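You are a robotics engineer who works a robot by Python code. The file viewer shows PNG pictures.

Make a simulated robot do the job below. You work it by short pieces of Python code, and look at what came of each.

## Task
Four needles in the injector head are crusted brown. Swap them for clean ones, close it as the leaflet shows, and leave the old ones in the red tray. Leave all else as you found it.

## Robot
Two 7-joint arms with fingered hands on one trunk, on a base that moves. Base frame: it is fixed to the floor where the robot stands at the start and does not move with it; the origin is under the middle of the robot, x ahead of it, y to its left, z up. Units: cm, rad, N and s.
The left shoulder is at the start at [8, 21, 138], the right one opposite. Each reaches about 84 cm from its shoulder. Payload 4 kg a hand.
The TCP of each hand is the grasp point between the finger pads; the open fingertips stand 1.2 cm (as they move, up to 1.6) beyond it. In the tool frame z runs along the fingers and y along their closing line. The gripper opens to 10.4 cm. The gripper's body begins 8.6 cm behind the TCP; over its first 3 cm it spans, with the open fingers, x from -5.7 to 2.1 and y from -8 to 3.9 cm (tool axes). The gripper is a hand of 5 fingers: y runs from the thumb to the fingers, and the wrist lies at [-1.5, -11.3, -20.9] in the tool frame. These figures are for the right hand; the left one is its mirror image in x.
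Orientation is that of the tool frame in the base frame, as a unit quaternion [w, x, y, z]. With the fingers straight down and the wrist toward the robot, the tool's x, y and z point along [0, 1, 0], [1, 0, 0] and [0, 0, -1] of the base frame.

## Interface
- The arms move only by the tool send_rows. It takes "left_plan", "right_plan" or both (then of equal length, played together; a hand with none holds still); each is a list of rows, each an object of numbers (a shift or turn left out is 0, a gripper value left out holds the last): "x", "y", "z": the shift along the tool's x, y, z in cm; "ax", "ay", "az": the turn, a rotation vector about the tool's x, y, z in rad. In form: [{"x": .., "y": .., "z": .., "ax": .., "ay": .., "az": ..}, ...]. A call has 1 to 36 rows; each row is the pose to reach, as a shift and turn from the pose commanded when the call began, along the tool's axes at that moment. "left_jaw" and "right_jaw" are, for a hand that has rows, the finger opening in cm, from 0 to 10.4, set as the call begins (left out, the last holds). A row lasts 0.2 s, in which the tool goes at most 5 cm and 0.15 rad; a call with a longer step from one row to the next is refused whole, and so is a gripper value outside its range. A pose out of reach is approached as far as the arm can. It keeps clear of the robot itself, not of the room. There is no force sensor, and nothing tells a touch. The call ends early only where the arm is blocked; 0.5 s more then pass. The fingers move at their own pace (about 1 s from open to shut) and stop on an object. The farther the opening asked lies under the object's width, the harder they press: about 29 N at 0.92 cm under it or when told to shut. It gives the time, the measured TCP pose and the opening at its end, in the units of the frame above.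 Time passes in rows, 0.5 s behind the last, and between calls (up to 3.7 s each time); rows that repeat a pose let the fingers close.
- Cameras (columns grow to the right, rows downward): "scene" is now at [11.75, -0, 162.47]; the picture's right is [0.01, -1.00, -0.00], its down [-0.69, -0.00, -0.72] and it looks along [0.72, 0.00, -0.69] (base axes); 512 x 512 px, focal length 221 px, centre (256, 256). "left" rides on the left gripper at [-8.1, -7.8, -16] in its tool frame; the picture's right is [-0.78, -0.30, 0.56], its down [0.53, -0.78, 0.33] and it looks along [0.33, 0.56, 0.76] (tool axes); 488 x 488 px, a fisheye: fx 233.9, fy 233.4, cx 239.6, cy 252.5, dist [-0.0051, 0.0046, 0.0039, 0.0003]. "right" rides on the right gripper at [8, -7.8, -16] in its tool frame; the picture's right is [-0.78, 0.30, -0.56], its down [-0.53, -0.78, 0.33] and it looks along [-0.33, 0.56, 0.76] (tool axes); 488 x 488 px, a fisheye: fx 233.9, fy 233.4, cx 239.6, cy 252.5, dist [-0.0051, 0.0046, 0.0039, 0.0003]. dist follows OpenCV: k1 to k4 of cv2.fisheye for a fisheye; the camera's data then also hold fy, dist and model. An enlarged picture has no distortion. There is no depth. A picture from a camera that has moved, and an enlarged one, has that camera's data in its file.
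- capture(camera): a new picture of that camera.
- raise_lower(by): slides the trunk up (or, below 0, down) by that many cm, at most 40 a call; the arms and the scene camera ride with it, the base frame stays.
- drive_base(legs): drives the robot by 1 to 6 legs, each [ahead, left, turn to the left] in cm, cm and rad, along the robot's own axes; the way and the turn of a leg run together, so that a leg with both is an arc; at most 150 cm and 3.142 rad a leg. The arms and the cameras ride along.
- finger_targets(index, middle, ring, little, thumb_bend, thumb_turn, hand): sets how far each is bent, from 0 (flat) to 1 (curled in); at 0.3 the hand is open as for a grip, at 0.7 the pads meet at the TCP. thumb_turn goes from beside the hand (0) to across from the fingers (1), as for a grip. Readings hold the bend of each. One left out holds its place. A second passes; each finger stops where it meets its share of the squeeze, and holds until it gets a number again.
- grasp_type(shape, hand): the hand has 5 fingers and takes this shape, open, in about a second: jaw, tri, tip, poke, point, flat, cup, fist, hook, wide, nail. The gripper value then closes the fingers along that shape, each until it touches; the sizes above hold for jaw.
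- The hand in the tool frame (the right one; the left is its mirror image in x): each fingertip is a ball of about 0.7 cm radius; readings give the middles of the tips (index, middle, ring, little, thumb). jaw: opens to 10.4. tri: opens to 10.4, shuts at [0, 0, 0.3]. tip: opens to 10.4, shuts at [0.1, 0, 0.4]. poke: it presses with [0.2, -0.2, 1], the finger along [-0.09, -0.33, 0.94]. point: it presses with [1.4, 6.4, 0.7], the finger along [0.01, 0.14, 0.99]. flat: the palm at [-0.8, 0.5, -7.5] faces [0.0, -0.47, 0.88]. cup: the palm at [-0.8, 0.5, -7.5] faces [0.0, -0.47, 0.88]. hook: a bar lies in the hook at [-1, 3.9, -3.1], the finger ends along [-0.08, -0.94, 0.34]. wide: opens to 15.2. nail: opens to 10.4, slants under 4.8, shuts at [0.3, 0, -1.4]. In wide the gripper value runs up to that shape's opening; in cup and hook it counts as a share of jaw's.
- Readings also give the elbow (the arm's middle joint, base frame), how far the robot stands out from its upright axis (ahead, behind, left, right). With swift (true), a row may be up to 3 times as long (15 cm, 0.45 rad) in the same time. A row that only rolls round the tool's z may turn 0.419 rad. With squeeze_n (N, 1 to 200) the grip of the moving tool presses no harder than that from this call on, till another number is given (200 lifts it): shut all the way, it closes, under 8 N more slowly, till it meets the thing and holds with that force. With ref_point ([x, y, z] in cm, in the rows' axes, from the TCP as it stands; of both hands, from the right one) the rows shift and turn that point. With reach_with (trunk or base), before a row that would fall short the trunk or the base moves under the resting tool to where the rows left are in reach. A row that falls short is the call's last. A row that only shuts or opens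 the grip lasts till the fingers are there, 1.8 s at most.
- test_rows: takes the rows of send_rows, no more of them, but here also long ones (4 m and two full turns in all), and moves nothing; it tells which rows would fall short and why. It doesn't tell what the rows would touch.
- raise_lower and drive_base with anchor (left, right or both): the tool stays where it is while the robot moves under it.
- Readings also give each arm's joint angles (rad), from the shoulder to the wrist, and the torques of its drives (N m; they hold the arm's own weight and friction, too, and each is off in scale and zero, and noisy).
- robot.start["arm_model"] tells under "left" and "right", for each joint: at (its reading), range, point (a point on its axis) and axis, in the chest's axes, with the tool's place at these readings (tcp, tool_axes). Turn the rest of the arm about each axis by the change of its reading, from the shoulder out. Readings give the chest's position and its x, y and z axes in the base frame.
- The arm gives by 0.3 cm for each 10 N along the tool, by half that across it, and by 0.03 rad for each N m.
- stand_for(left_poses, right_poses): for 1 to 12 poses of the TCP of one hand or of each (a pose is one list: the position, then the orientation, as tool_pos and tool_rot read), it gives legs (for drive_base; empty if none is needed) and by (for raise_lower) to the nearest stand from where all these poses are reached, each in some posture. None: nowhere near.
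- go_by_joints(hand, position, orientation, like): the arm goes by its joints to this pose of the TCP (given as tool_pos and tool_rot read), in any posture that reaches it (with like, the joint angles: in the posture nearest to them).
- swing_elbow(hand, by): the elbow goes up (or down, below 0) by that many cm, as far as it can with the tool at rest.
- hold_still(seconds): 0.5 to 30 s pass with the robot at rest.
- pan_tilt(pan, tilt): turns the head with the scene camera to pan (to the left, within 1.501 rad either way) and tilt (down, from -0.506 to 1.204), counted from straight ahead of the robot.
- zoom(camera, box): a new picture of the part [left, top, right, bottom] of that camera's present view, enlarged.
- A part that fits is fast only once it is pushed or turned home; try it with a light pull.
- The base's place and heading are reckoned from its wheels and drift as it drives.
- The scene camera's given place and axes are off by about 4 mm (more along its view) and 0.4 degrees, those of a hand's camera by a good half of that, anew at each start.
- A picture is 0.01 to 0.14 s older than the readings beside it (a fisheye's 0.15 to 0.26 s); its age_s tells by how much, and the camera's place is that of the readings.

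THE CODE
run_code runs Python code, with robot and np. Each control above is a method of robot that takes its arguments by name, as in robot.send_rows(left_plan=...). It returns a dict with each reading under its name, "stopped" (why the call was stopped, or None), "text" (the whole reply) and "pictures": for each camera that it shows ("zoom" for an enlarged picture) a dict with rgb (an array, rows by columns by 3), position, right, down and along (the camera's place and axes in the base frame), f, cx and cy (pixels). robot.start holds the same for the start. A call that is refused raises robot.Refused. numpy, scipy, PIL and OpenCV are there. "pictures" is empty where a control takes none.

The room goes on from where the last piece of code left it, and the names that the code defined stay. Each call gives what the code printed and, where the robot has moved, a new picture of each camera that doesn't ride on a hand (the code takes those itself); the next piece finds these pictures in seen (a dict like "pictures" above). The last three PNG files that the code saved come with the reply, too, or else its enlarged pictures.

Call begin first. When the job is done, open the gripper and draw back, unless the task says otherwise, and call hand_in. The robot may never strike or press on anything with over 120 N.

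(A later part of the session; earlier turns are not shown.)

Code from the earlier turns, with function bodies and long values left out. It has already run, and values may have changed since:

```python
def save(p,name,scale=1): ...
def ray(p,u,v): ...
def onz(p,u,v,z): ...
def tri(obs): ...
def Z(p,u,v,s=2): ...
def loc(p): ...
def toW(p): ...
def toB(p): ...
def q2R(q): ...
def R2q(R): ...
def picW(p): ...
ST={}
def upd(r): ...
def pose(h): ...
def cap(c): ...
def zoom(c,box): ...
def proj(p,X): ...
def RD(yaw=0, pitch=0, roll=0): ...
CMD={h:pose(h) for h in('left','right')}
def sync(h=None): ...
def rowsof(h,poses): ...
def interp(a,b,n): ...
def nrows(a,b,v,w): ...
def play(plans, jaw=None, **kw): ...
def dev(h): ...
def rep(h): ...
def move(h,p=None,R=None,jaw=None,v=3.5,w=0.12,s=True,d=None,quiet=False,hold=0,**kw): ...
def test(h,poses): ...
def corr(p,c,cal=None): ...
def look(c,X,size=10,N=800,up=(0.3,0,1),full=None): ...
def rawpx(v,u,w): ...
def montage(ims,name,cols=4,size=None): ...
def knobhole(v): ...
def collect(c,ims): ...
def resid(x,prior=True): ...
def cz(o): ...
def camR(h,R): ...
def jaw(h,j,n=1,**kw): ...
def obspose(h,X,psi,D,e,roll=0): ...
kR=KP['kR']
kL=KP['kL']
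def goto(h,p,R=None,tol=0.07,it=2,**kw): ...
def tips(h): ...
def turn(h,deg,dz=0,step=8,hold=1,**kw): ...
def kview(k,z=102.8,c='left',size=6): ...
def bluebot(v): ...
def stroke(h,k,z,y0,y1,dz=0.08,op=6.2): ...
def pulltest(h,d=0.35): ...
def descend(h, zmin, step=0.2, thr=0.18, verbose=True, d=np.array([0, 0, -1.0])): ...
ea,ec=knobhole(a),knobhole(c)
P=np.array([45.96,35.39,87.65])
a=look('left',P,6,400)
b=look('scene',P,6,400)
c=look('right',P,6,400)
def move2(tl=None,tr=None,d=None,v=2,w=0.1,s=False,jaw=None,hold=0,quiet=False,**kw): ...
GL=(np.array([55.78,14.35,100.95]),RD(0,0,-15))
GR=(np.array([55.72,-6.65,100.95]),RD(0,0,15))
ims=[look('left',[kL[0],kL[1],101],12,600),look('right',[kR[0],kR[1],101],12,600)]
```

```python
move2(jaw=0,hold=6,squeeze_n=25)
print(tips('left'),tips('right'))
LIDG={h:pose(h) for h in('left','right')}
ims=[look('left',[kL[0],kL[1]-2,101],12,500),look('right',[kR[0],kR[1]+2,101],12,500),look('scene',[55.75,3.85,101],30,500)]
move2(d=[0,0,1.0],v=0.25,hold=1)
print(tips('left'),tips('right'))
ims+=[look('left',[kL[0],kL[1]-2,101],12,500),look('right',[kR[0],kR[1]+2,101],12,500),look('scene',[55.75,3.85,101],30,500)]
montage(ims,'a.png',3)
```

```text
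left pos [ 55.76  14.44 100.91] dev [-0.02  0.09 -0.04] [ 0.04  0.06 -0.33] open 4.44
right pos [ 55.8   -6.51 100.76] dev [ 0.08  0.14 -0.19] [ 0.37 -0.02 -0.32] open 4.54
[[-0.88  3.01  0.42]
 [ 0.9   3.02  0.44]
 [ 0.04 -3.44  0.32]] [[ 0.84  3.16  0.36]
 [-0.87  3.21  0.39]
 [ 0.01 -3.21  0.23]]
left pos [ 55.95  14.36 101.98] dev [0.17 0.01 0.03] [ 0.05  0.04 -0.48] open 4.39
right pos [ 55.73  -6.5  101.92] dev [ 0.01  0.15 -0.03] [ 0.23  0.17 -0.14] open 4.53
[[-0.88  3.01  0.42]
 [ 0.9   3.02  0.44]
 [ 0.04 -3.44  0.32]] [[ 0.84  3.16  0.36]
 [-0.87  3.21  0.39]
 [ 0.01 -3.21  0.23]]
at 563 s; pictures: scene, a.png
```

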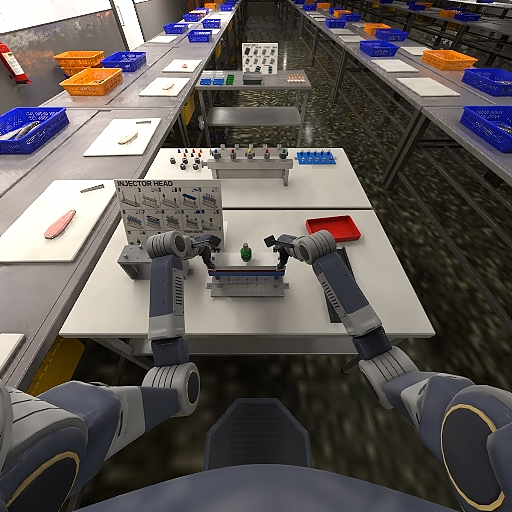

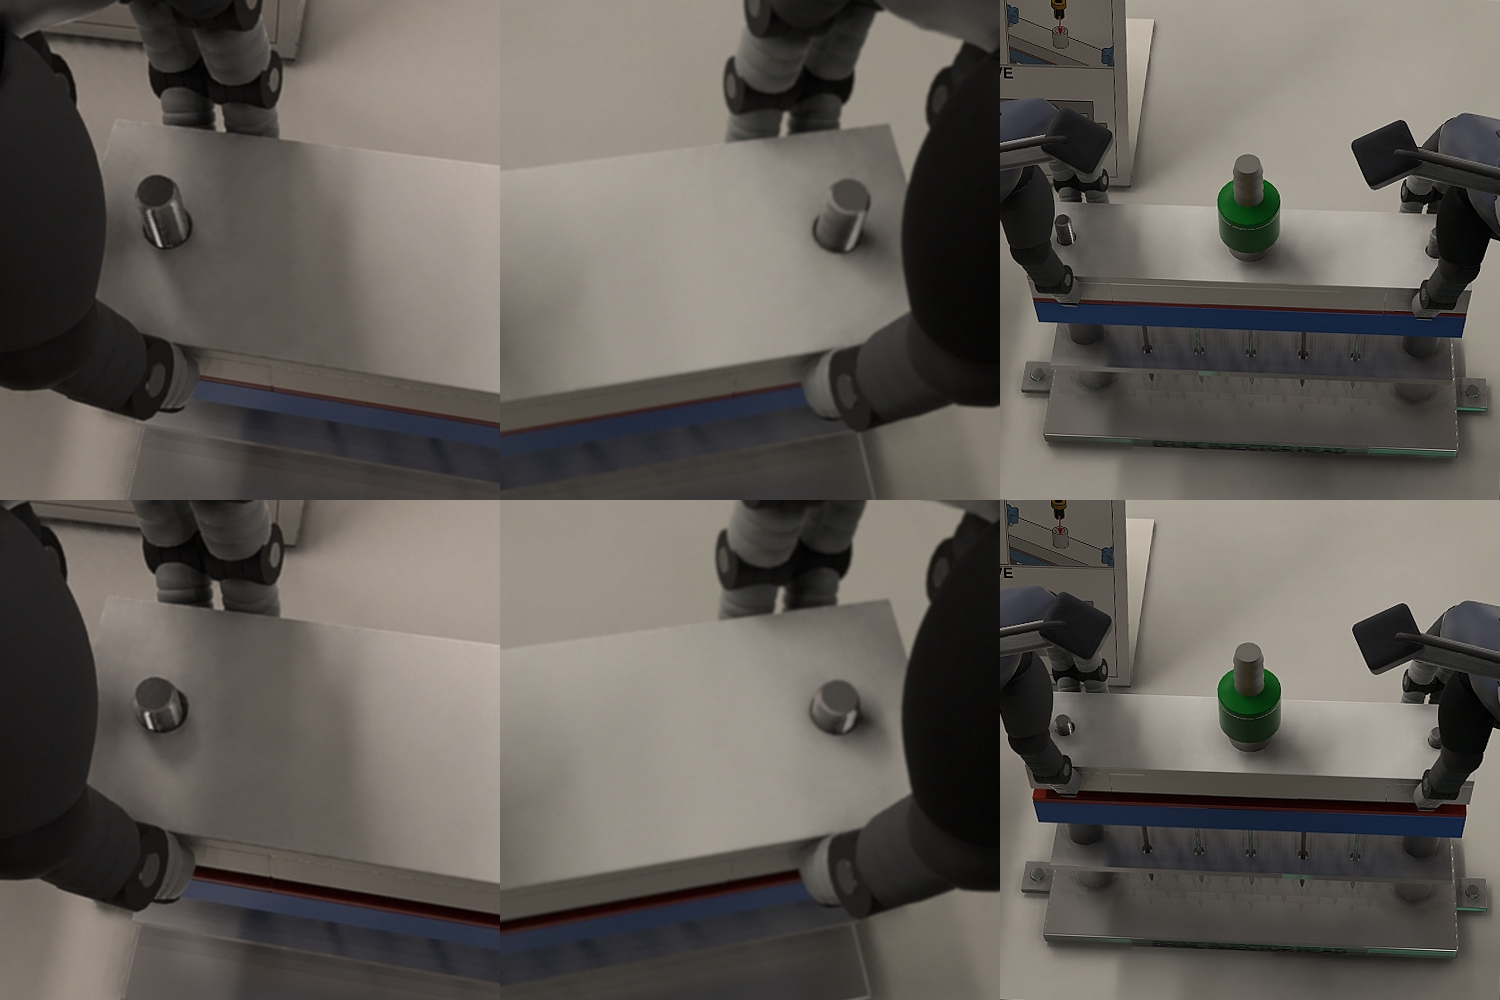

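```python
for i in range(3):
    move2(d=[0,0,1.2],v=0.3,hold=0)
    if min(dev('left')[0][2],dev('right')[0][2])<-0.4: raise SystemExit
ims=[look('left',[kL[0],kL[1]-2,104],12,500),look('right',[kR[0],kR[1]+2,104],12,500),look('scene',[55.75,3.85,101],30,500)]
move2(d=[0,0,2],v=0.7)
move2(d=[-13,0,0],v=1.2,hold=1)
print(tips('left'),tips('right'))
ims+=[look('left',[42.75,kL[1]-2,108],12,500),look('right',[42.75,kR[1]+2,108],12,500),look('scene',[50,3.85,101],30,500)]
montage(ims,'a.png',3)
```

```text
left pos [ 55.92  14.48 103.08] dev [ 0.14  0.13 -0.07] [ 0.05  0.04 -0.48] open 4.39
right pos [ 55.81  -6.52 103.08] dev [ 0.09  0.13 -0.07] [ 0.33  0.11 -0.15] open 4.55
left pos [ 55.86  14.43 104.3 ] dev [ 0.08  0.08 -0.05] [ 0.04  0.06 -0.33] open 4.4
right pos [ 55.77  -6.6  104.25] dev [ 0.05  0.05 -0.1 ] [ 0.22  0.22 -0.55] open 4.54
left pos [ 55.96  14.4  105.56] dev [0.18 0.05 0.01] [ 0.04  0.06 -0.33] open 4.4
right pos [ 55.69  -6.58 105.37] dev [-0.03  0.07 -0.18] [ 0.22  0.22 -0.55] open 4.54
left pos [ 55.93  14.36 107.54] dev [ 0.15  0.01 -0.01] [ 0.04  0.06 -0.33] open 4.39
right pos [ 55.66  -6.47 107.55] dev [-0.06  0.18 -0.  ] [ 0.27  0.07 -0.57] open 4.54
left pos [ 43.01  14.43 107.63] dev [0.23 0.08 0.08] [-0.06  0.11 -0.33] open 4.38
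right pos [ 42.63  -6.55 107.55] dev [-0.09  0.1  -0.  ] [ 0.23  0.2  -0.39] open 4.53
[[-0.88  3.01  0.42]
 [ 0.9   3.02  0.44]
 [ 0.04 -3.44  0.32]] [[ 0.8   3.05  0.39]
 [-0.92  3.09  0.41]
 [ 0.   -3.33  0.34]]
at 571 s; pictures: scene, a.png
```

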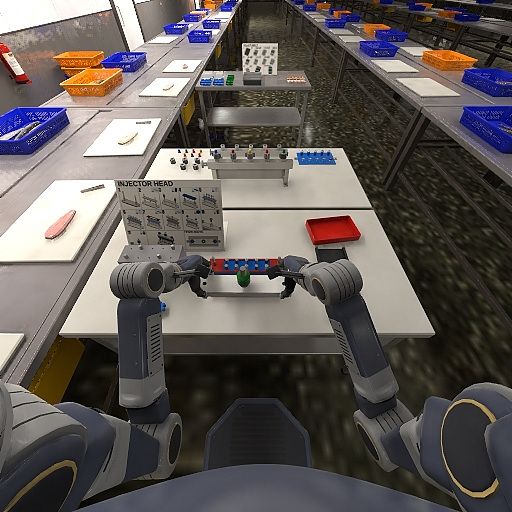

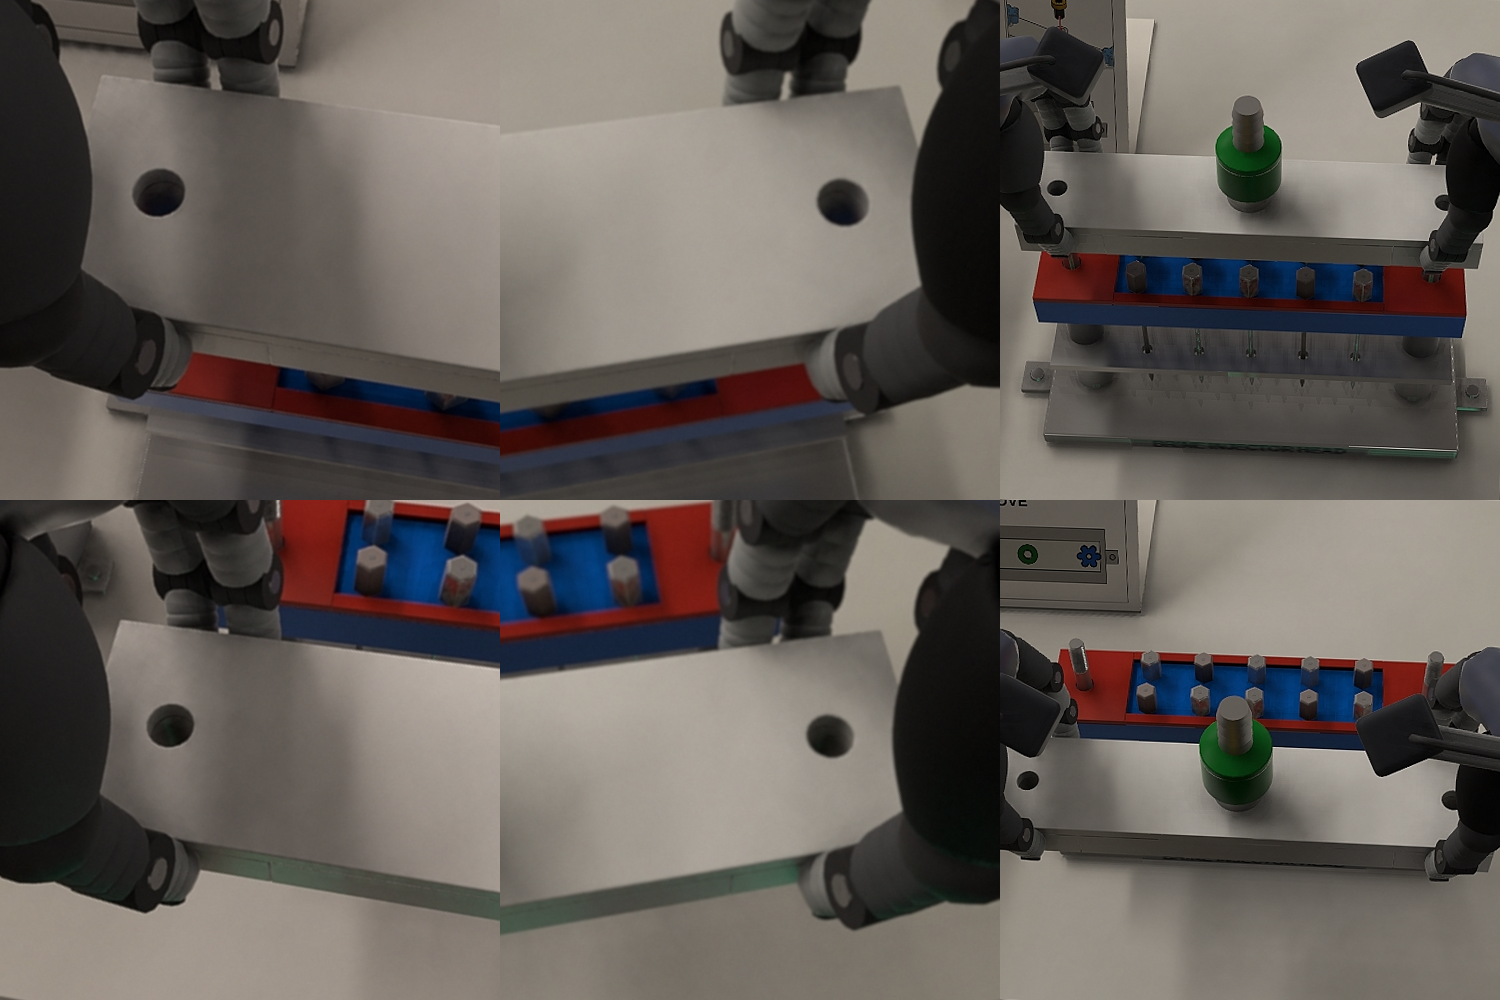

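```python
move2(d=[0,0,-10],v=1.5)
move2(d=[0,0,-9.7],v=1.2,hold=1)
for i in range(7):
    move2(d=[0,0,-0.22],quiet=True)
    print(round(CMD['left'][0][2],2),pose('left')[0],pose('right')[0])
    if min(dev('left')[0][2],dev('right')[0][2])>0.2: break
ims=[look('left',[42.75,kL[1]-2,87],12,500),look('right',[42.75,kR[1]+2,87],12,500),look('scene',[43,3.85,87],32,500)]
montage(ims,'a.png',3)
```

```text
left pos [42.92 14.56 97.6 ] dev [0.14 0.21 0.05] [-0.16  0.17 -0.34] open 4.39
right pos [42.58 -6.44 97.65] dev [-0.14  0.21  0.1 ] [ 0.23  0.2  -0.39] open 4.49
left pos [42.8  14.49 87.83] dev [ 0.02  0.14 -0.02] [-0.16  0.17 -0.34] open 4.39
right pos [42.64 -6.54 87.74] dev [-0.08  0.11 -0.11] [ 0.23  0.2  -0.39] open 4.49
87.63 [42.77 14.36 87.63] [42.64 -6.48 87.62]
87.41 [42.88 14.45 87.33] [42.68 -6.48 87.41]
87.19 [42.91 14.38 87.23] [42.59 -6.55 87.23]
86.97 [42.84 14.49 86.99] [42.56 -6.47 87.05]
86.75 [43.03 14.61 86.86] [42.51 -6.38 86.72]
86.53 [43.06 14.61 86.83] [42.53 -6.42 86.68]
86.31 [42.92 14.58 86.71] [42.53 -6.47 86.74]
at 579 s; pictures: scene, a.png
```

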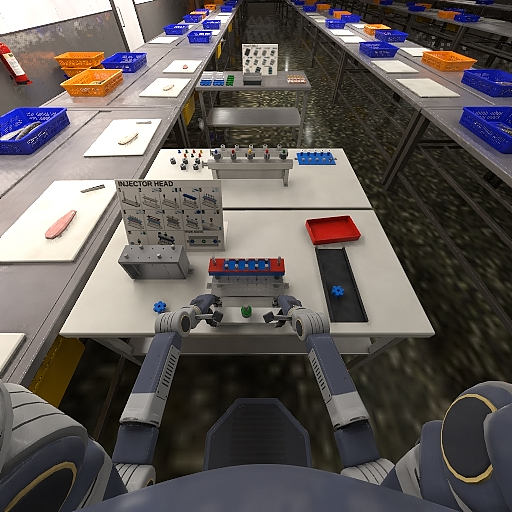

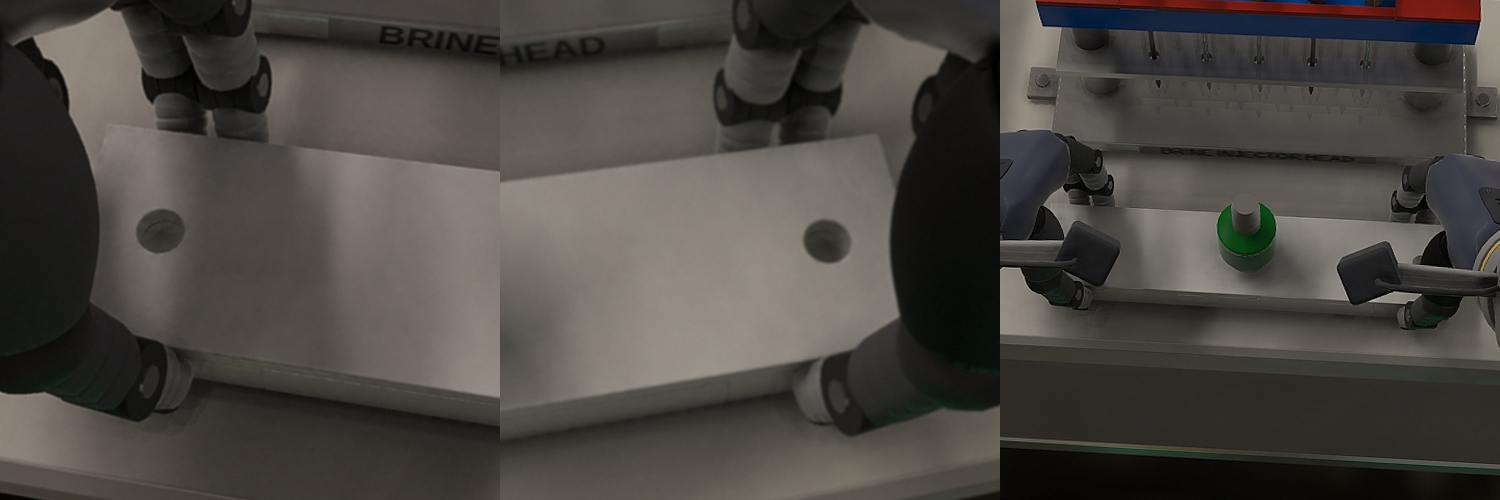

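```python
move2(d=[0,0,0.45],quiet=True)
LIDP={h:(CMD[h][0].copy(),CMD[h][1].copy()) for h in CMD}
move2(jaw=7.6,hold=5)
move2(d=[0,0,4],v=1.5);move2(d=[0,0,16],v=3)
move('right',[44,-22,112],RD(10,0,0))
move('left',[52,16,110],RD(-20,0,0))
a=look('scene',[55.75,3.85,99.5],22,1100);save(a,'a.png');hs=a
b=look('left',[55.75,3.85,99.5],20,1100);save(b,'b.png');hl=b
```

```text
left pos [42.88 14.57 86.72] dev [ 0.1   0.22 -0.04] [-0.06  0.15 -0.08] open 7.71
right pos [42.58 -6.46 86.79] dev [-0.14  0.19  0.03] [ 0.23  0.17 -0.14] open 7.54
left pos [42.94 14.61 90.84] dev [0.16 0.26 0.08] [ 0.04  0.09 -0.07] open 7.71
right pos [42.59 -6.4  90.75] dev [-0.13  0.25 -0.01] [ 0.23  0.17 -0.14] open 7.54
left pos [ 42.79  14.57 106.91] dev [0.01 0.22 0.15] [ 0.04  0.09 -0.07] open 7.71
right pos [ 42.56  -6.45 106.8 ] dev [-0.16  0.2   0.04] [ 0.17  0.09 -0.31] open 7.54
right pos [ 44.19 -22.15 111.97] dev [ 0.19 -0.15 -0.03] [ 0.2   0.17 -0.23] open 7.54
left pos [ 52.28  15.84 109.91] dev [ 0.28 -0.16 -0.09] [-0.02  0.16 -0.18] open 7.71
at 587 s; pictures: scene, a.png, b.png
```

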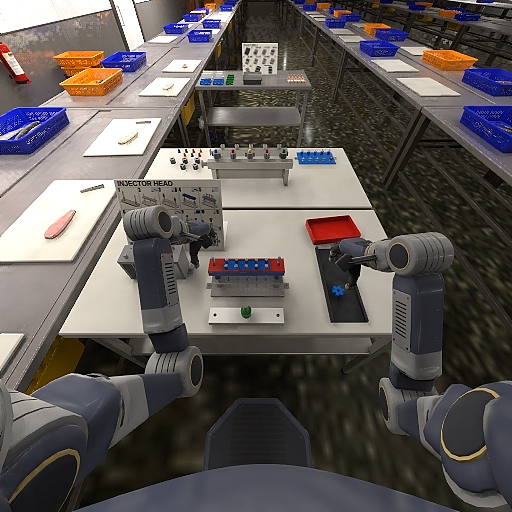

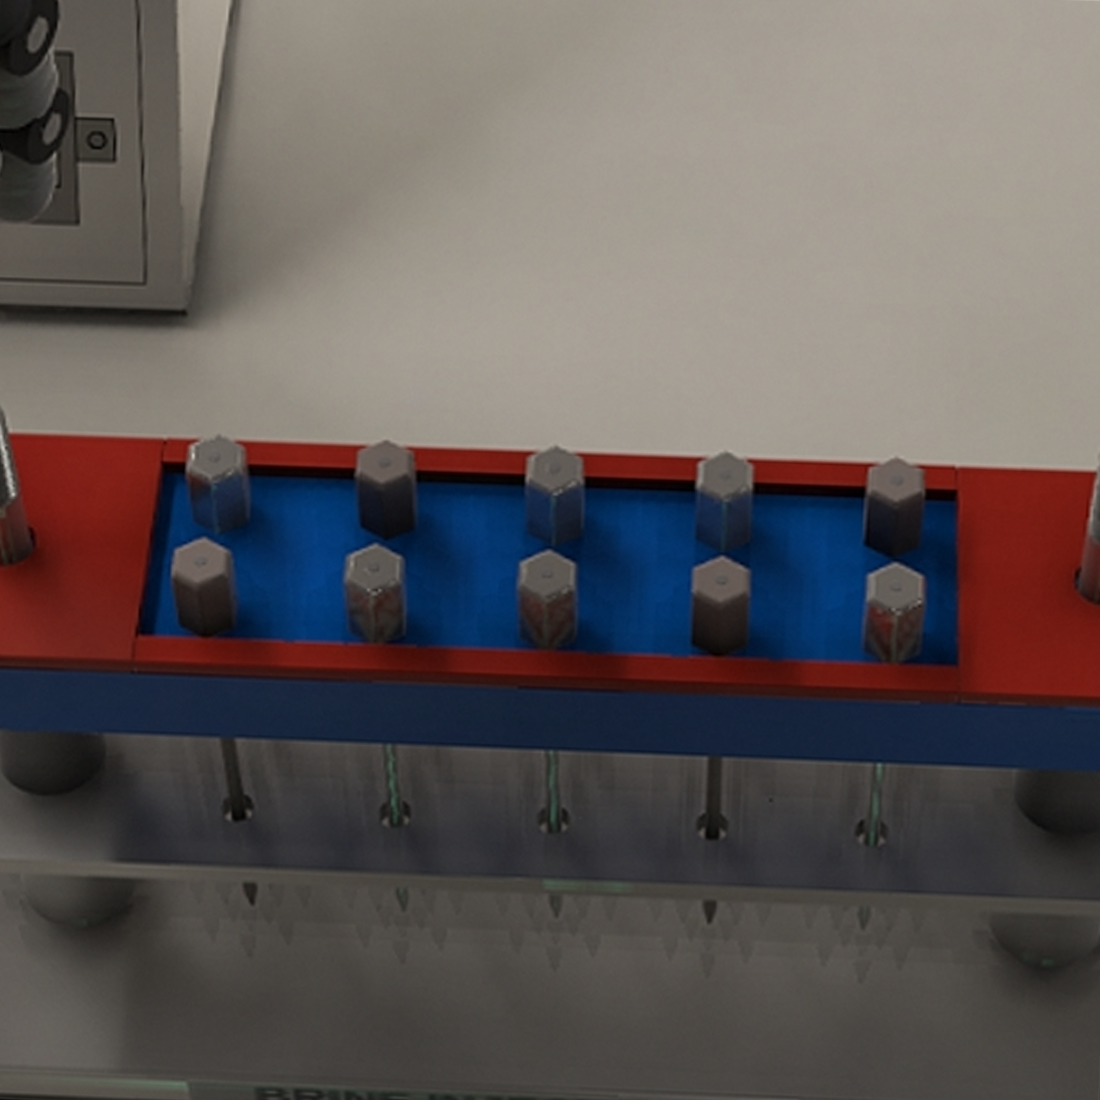

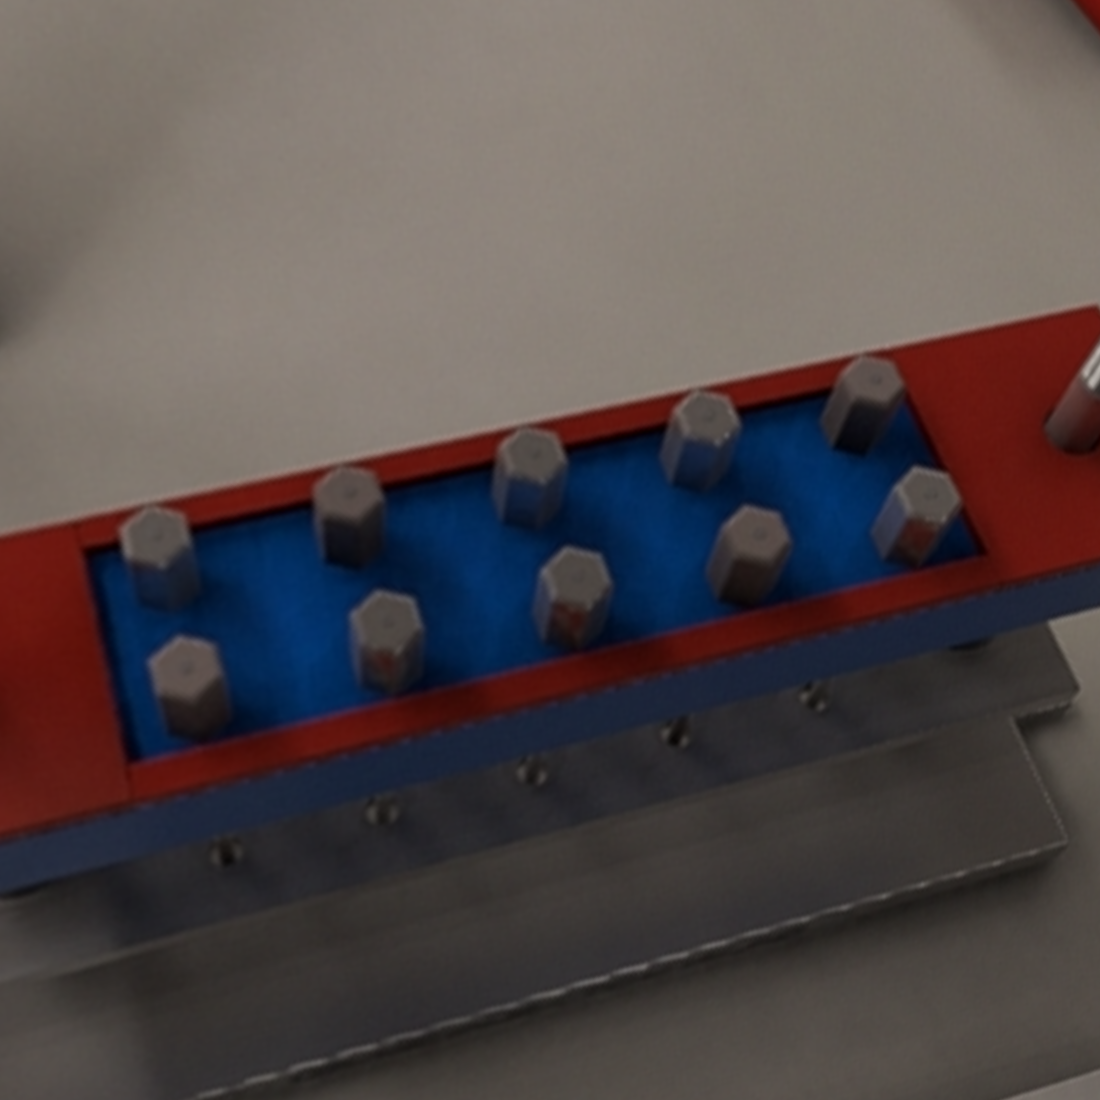

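```python
S=dict(F1=(201,561),F2=(374,568),F3=(547,575),F4=(721,581),F5=(896,587),B1=(215,457),B2=(384,463),B3=(554,469),B4=(725,475),B5=(896,481))
Lc=dict(F1=(186,669),F2=(388,622),F3=(578,578),F4=(760,536),F5=(933,496),B1=(158,538),B2=(350,494),B3=(533,454),B4=(707,416),B5=(875,380))
HUB={}
for k in S:
    P,e=tri([(hs,*S[k]),(hl,*Lc[k])]);HUB[k]=P;print(k,P,e,onz(hs,*S[k],100.35),onz(hl,*Lc[k],100.35))
move('left',[50,26,108],RD(0,20,0))
upd(robot.grasp_type(shape='tip',hand='left'));sync();jaw('left',2.0,2)
upd(robot.grasp_type(shape='tip',hand='right'));sync();jaw('right',2.0,2)
p,R=obspose('left',[55.7,3.85,100],-40,36,12);print(p)
move('left',p,R);print(ST['left_joint angles'],toW(ST['left_elbow']))
a=look('left',[55.75,3.85,97],20,1100,up=(0,0,1));save(a,'a.png');hl2=a
```

```text
F1 [ 54.84  10.66 100.03] [0.06, 0.06] [ 54.55  10.65 100.35] [ 54.72  10.62 100.35]
F2 [ 54.69   7.2  100.21] [0.07, 0.07] [ 54.53   7.23 100.35] [ 54.69   7.18 100.35]
F3 [ 54.61   3.79 100.29] [0.06, 0.06] [ 54.5    3.82 100.35] [ 54.65   3.76 100.35]
F4 [ 54.52   0.38 100.41] [0.05, 0.05] [ 54.51   0.4  100.35] [ 54.6    0.32 100.35]
F5 [ 54.46  -3.02 100.48] [0.04, 0.04] [ 54.51  -3.02 100.35] [ 54.56  -3.12 100.35]
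B1 [ 57.23  10.61 100.34] [0.08, 0.08] [ 57.15  10.65 100.35] [ 57.29  10.56 100.35]
B2 [ 57.23   7.2  100.35] [0.08, 0.08] [ 57.14   7.24 100.35] [ 57.31   7.16 100.35]
B3 [ 57.21   3.79 100.36] [0.07, 0.07] [ 57.13   3.82 100.35] [ 57.29   3.75 100.35]
B4 [ 57.21   0.38 100.33] [0.06, 0.06] [ 57.12   0.4  100.35] [ 57.27   0.35 100.35]
B5 [ 57.13  -3.03 100.42] [0.06, 0.06] [ 57.11  -3.01 100.35] [ 57.23  -3.1  100.35]
left pos [ 49.93  26.16 107.97] dev [-0.07  0.16 -0.03] [-0.08 -0.25  0.11] open 7.71
[45.62 22.88 98.31]
left pos [45.63 23.01 98.19] dev [ 0.01  0.13 -0.12] [ 0.08 -0.08 -0.43] open 2.21
[-0.033, 0.014, 0.67, 1.552, 1.208, -1.351, -1.501] [  6.47  19.6  108.22]
at 597 s; pictures: scene, a.png
```

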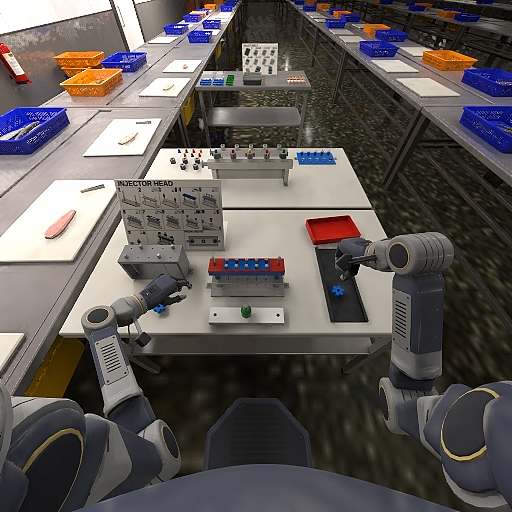

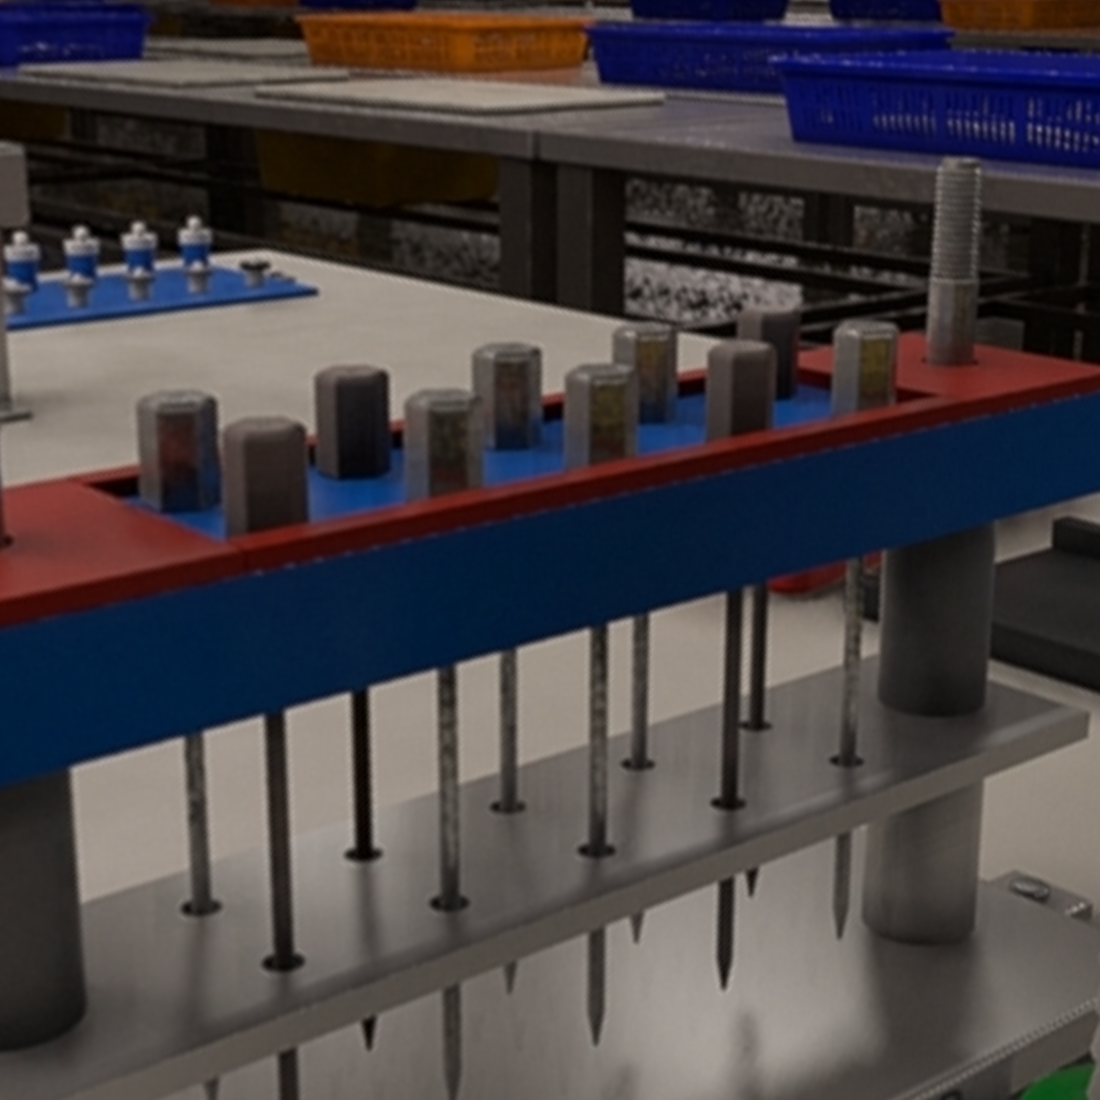

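```python
def atline(v,u,w,xy):
    o,d=ray(v,u,w);t=((np.array(xy[:2])-o[:2])@d[:2])/(d[:2]@d[:2]);P=o+t*d
    n_=np.array([-d[1],d[0]])/np.linalg.norm(d[:2])
    return P, float((P[:2]-np.array(xy[:2]))@n_)
HOLE={}
for i in range(5):
    dy=6.8-3.4*i
    HOLE['F%d'%(i+1)]=np.array([55.76-1.3+dy*0.003,3.85+dy]);HOLE['B%d'%(i+1)]=np.array([55.76+1.3+dy*0.003,3.85+dy])
for k,uv in dict(F1=(264,424),B1=(177,399),B2=(352,372),F4=(741,346),F5=(866,325)).items(): print(k,'top',atline(hl2,*uv,HOLE[k]),tri([(hs,*S[k]),(hl,*Lc[k]),(hl2,*uv)]))
for k,uv in dict(F4=(723,990),F3=(597,1046),F5=(841,938),B2=(370,1050)).items(): print(k,'tip',atline(hl2,*uv,HOLE[k]))
for k,uv in dict(F4=(728,803),F1=(283,962),B1=(200,907),B2=(363,854)).items(): print(k,'guide',atline(hl2,*uv,HOLE[k]))
print('stud',atline(hl2,959,159,kR),atline(hl2,951,360,kR))
# tray
a=look('scene',[82,-33,86],34,900);save(a,'a.png');tr=a
k='F4'
move('right',[*HOLE[k],110],RD(40))
goto('right',[*HOLE[k],102.5],RD(40),v=2)
print(tips('right'))
b=look('right',[*HOLE[k],100.5],9,700);c=look('left',[*HOLE[k],100.5],9,700,up=(0,0,1));montage([b,c],'b.png')
```

```text
F1 top (array([ 54.45,  10.6 , 100.56]), -0.05397327001230703) (array([ 54.52,  10.61, 100.54]), [0.09, 0.1, 0.04])
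B1 top (array([ 57.05,  10.6 , 100.51]), -0.05862062557261237) (array([ 57.11,  10.59, 100.51]), [0.08, 0.08, 0.02])
B2 top (array([ 57.03,   7.2 , 100.52]), -0.0664878167165517) (array([ 57.1 ,   7.19, 100.51]), [0.08, 0.09, 0.04])
F4 top (array([ 54.41,   0.41, 100.52]), -0.05867332262534656) (array([ 54.46,   0.39, 100.51]), [0.05, 0.06, 0.02])
F5 top (array([ 54.39,  -2.99, 100.52]), -0.061706461900430894) (array([ 54.44,  -3.02, 100.51]), [0.04, 0.04, 0.01])
F4 tip (array([54.42,  0.42, 87.43]), -0.04669779671786473)
F3 tip (array([54.41,  3.8 , 87.43]), -0.07324225752704251)
F5 tip (array([54.36, -3.02, 87.46]), -0.10952565353189139)
B2 tip (array([57.04,  7.21, 87.46]), -0.04832128220892758)
F4 guide (array([54.42,  0.42, 91.49]), -0.0460109127371702)
F1 guide (array([54.48, 10.64, 91.52]), -0.006646823758755962)
B1 guide (array([57.08, 10.66, 91.53]), 0.007903822401016735)
B2 guide (array([57.06,  7.23, 91.51]), -0.021085918151678137)
stud (array([ 55.71,  -7.18, 103.32]), -0.01367435183560296) (array([55.66, -7.22, 99.11]), -0.08270548488919846)
right pos [ 54.42   0.36 110.05] dev [-0.03 -0.09  0.05] [-0.16 -0.32  0.32] open 2.02
right pos [ 54.42   0.49 102.34] dev [-0.03  0.04 -0.16] [ 0.34 -0.05 -0.01] open 2.02
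[[ 0.1   1.78  0.41]
 [-0.97 -0.4  -4.74]
 [ 0.04 -1.75  0.25]]
at 602 s; pictures: scene, a.png, b.png
```

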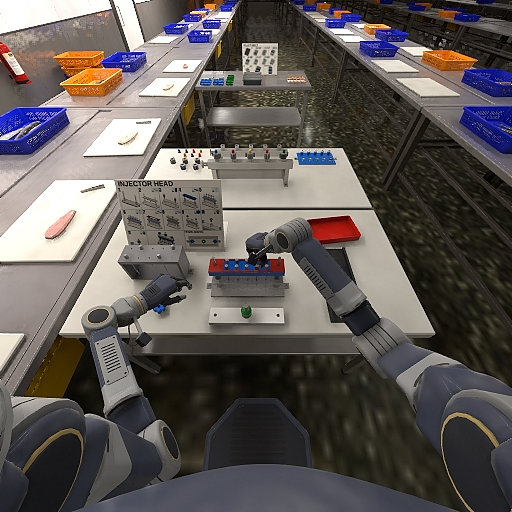

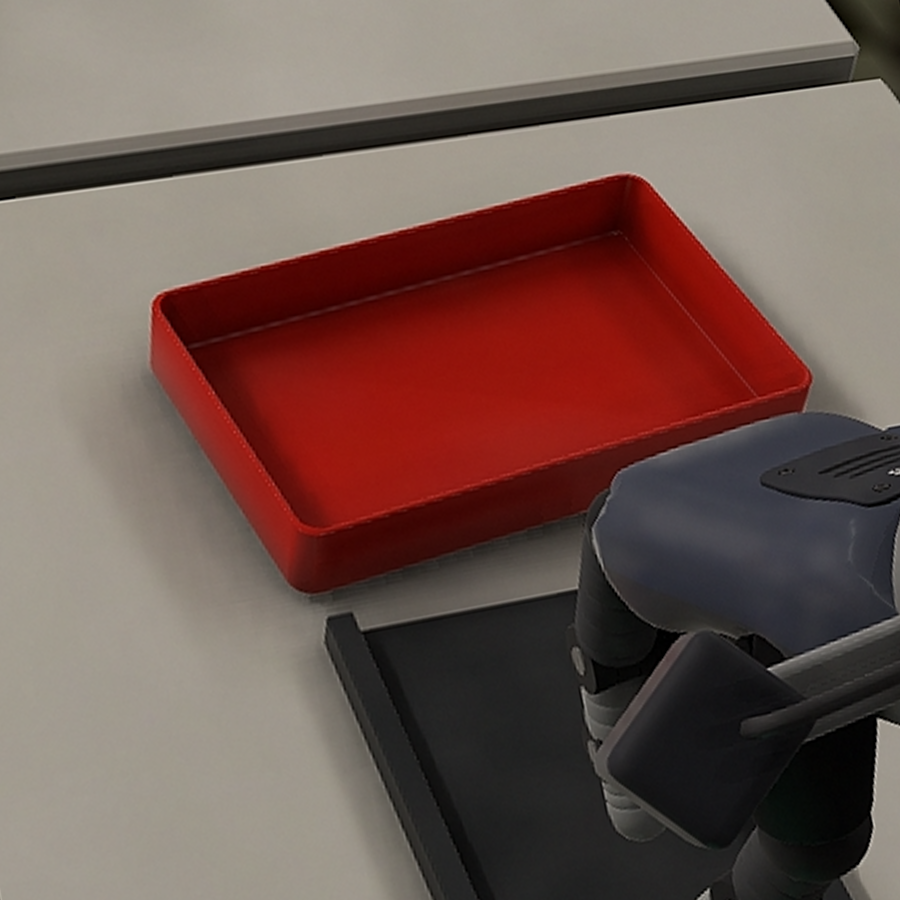

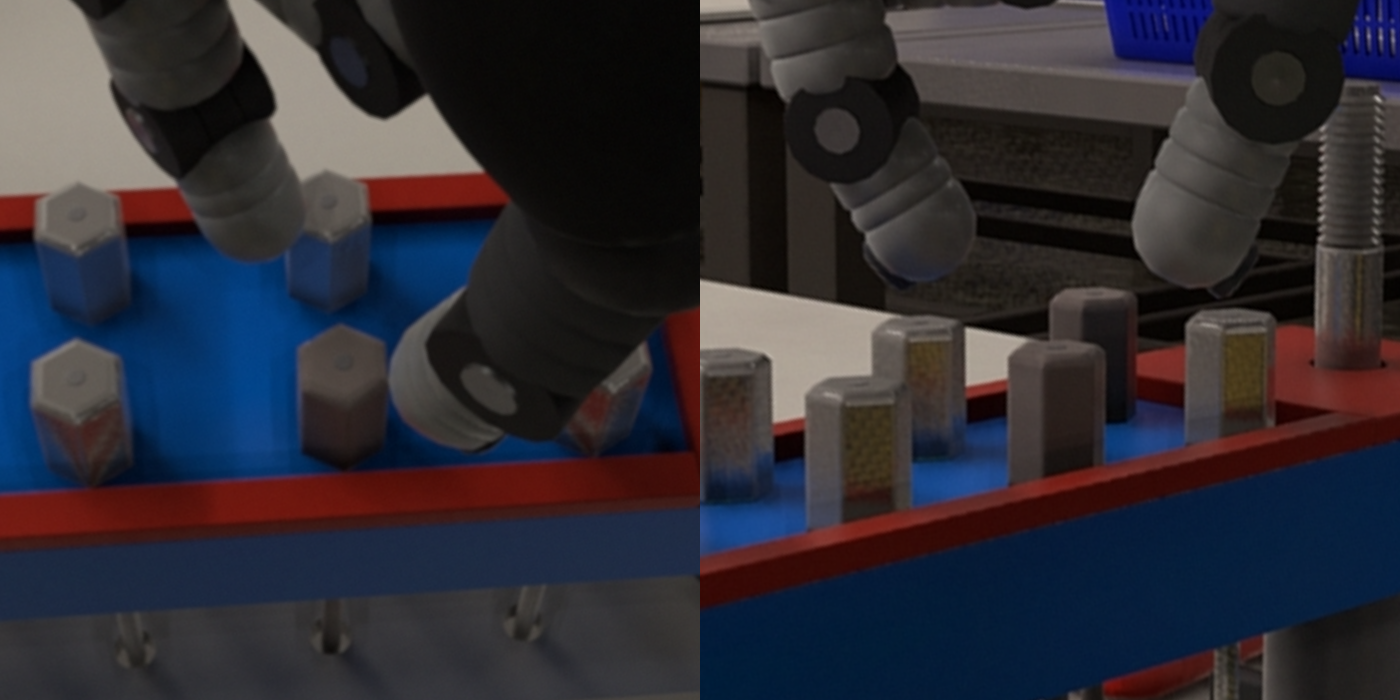

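```python
for nm,uv in dict(BL=(152,297),BR=(632,174),FR=(812,378),FL=(305,535)).items(): print(nm,onz(tr,*uv,88.5))
print(onz(tr,303,592,85),onz(tr,620,232,85.3))
def two(X,h='right',size=8,N=500):
    o='left' if h=='right' else 'right'
    return [look(h,X,size,N),look(o,X,size,N,up=(0,0,1))]
goto('right',[*HOLE[k],100.35],RD(40),v=0.7)
ims=two([*HOLE[k],100.3])
jaw('right',0,6,squeeze_n=15);rep('right');print(tips('right'))
ims+=two([*HOLE[k],100.3])
move('right',d=[0,0,1],s=False,v=0.25,hold=1);print(tips('right'))
ims+=two([*HOLE[k],100.3])
montage(ims[::2]+ims[1::2],'a.png',3)
```

```text
BL [ 90.21 -23.58  88.5 ]
BR [ 93.2 -44.7  88.5]
FR [ 80.03 -46.81  88.5 ]
FL [ 76.73 -25.44  88.5 ]
[ 77.2  -25.75  85.  ] [ 93.34 -44.71  85.3 ]
right pos [ 54.45   0.46 100.35] dev [ 0.    0.01 -0.  ] [-0.26 -0.19 -0.33] open 2.03
right pos [ 54.47   0.45 100.39] dev [ 0.02 -0.    0.04] [-0.03 -0.23 -0.33] open 0.56
[[ 0.32  0.95  0.44]
 [-0.88 -0.39 -5.6 ]
 [ 0.   -1.07  0.26]]
right pos [ 54.4    0.32 101.22] dev [-0.05 -0.13 -0.13] [-0.03 -0.23 -0.33] open 0.5
[[ 0.2   0.91  0.42]
 [-0.91 -0.35 -5.84]
 [ 0.09 -1.07  0.24]]
at 608 s; pictures: scene, a.png
```

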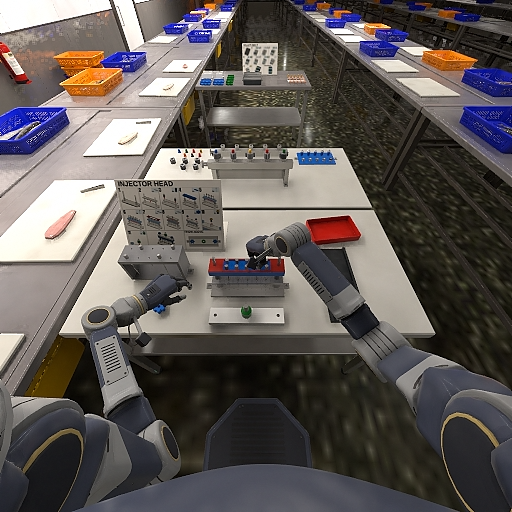

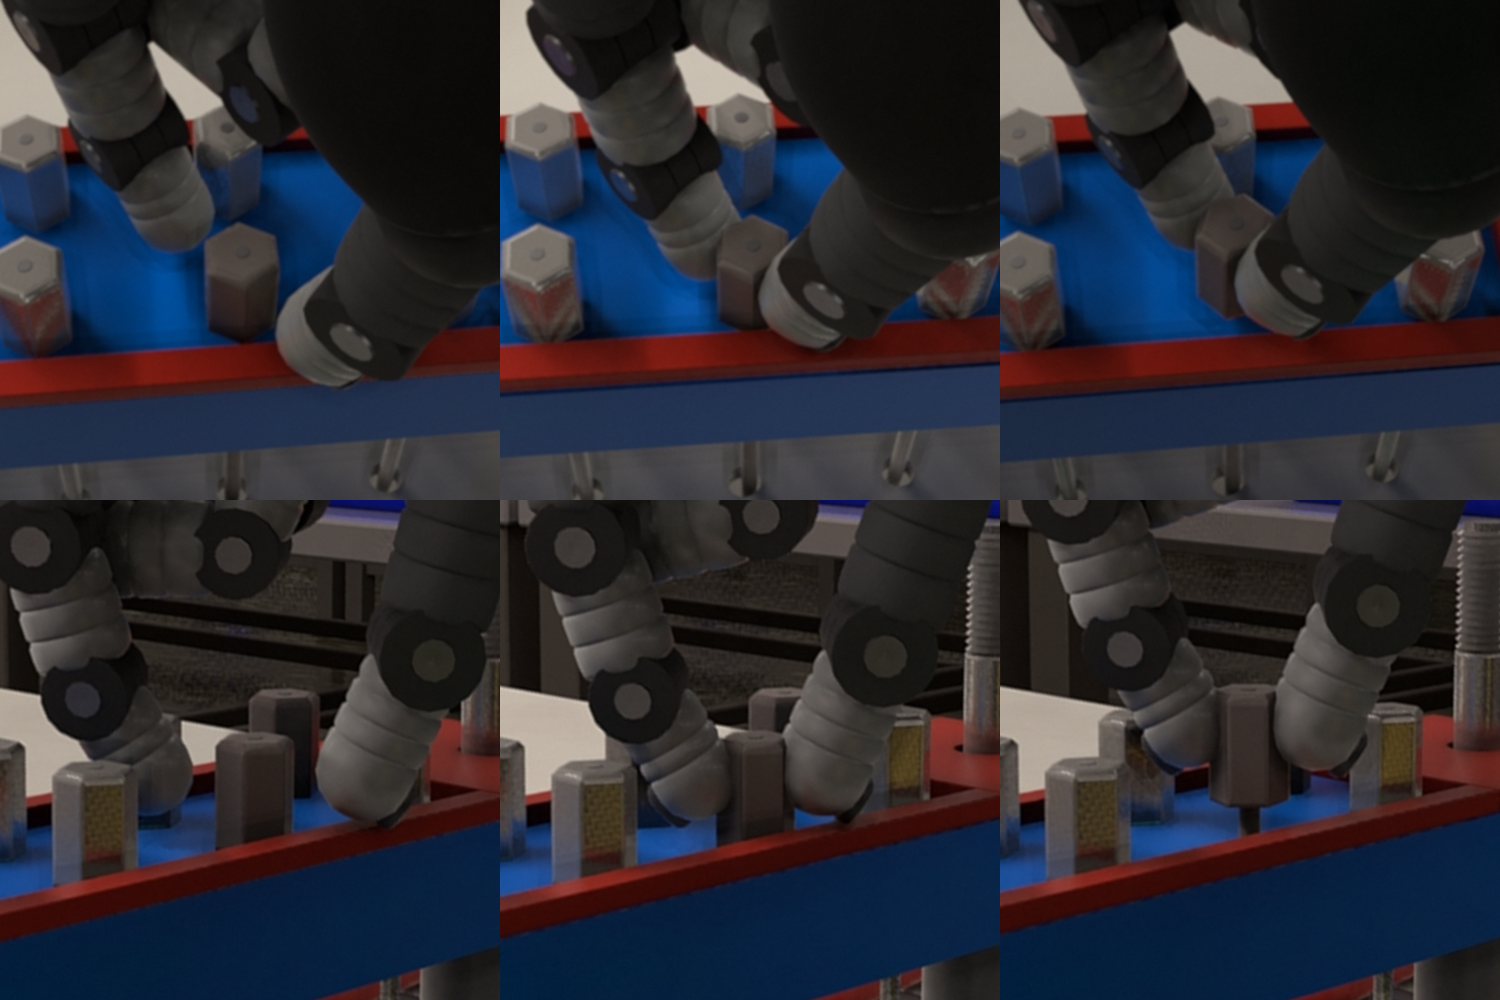

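```python
move('right',d=[0,0,4.5],s=False,v=0.7);print(tips('right'))
move('right',d=[0,0,5],s=False,v=0.7);print(tips('right'))
move('right',d=[0,0,1.6],s=False,v=0.5,hold=1);print(tips('right'))
ims=two([*HOLE[k],106],size=17,N=750);montage(ims,'a.png')
i2=two([*HOLE[k],99.2],size=5,N=500)+[look('scene',[*HOLE[k],99.2],5,500)];montage(i2,'b.png')
```

```text
right pos [ 54.46   0.43 105.7 ] dev [ 0.01 -0.02 -0.15] [-0.03 -0.23 -0.33] open 0.51
[[ 0.42  0.79  0.38]
 [-0.91 -0.35 -5.84]
 [-0.1  -1.11  0.27]]
right pos [ 54.33   0.41 110.74] dev [-0.12 -0.04 -0.11] [-0.03 -0.23 -0.33] open 0.4
[[ 0.1   0.79  0.36]
 [-0.91 -0.35 -5.84]
 [ 0.21 -1.14  0.33]]
right pos [ 54.33   0.39 112.29] dev [-0.12 -0.06 -0.16] [-0.03 -0.23 -0.33] open 0.5
[[ 0.34  0.67  0.28]
 [-0.91 -0.35 -5.84]
 [-0.23 -1.32  0.37]]
at 613 s; pictures: scene, a.png, b.png
```

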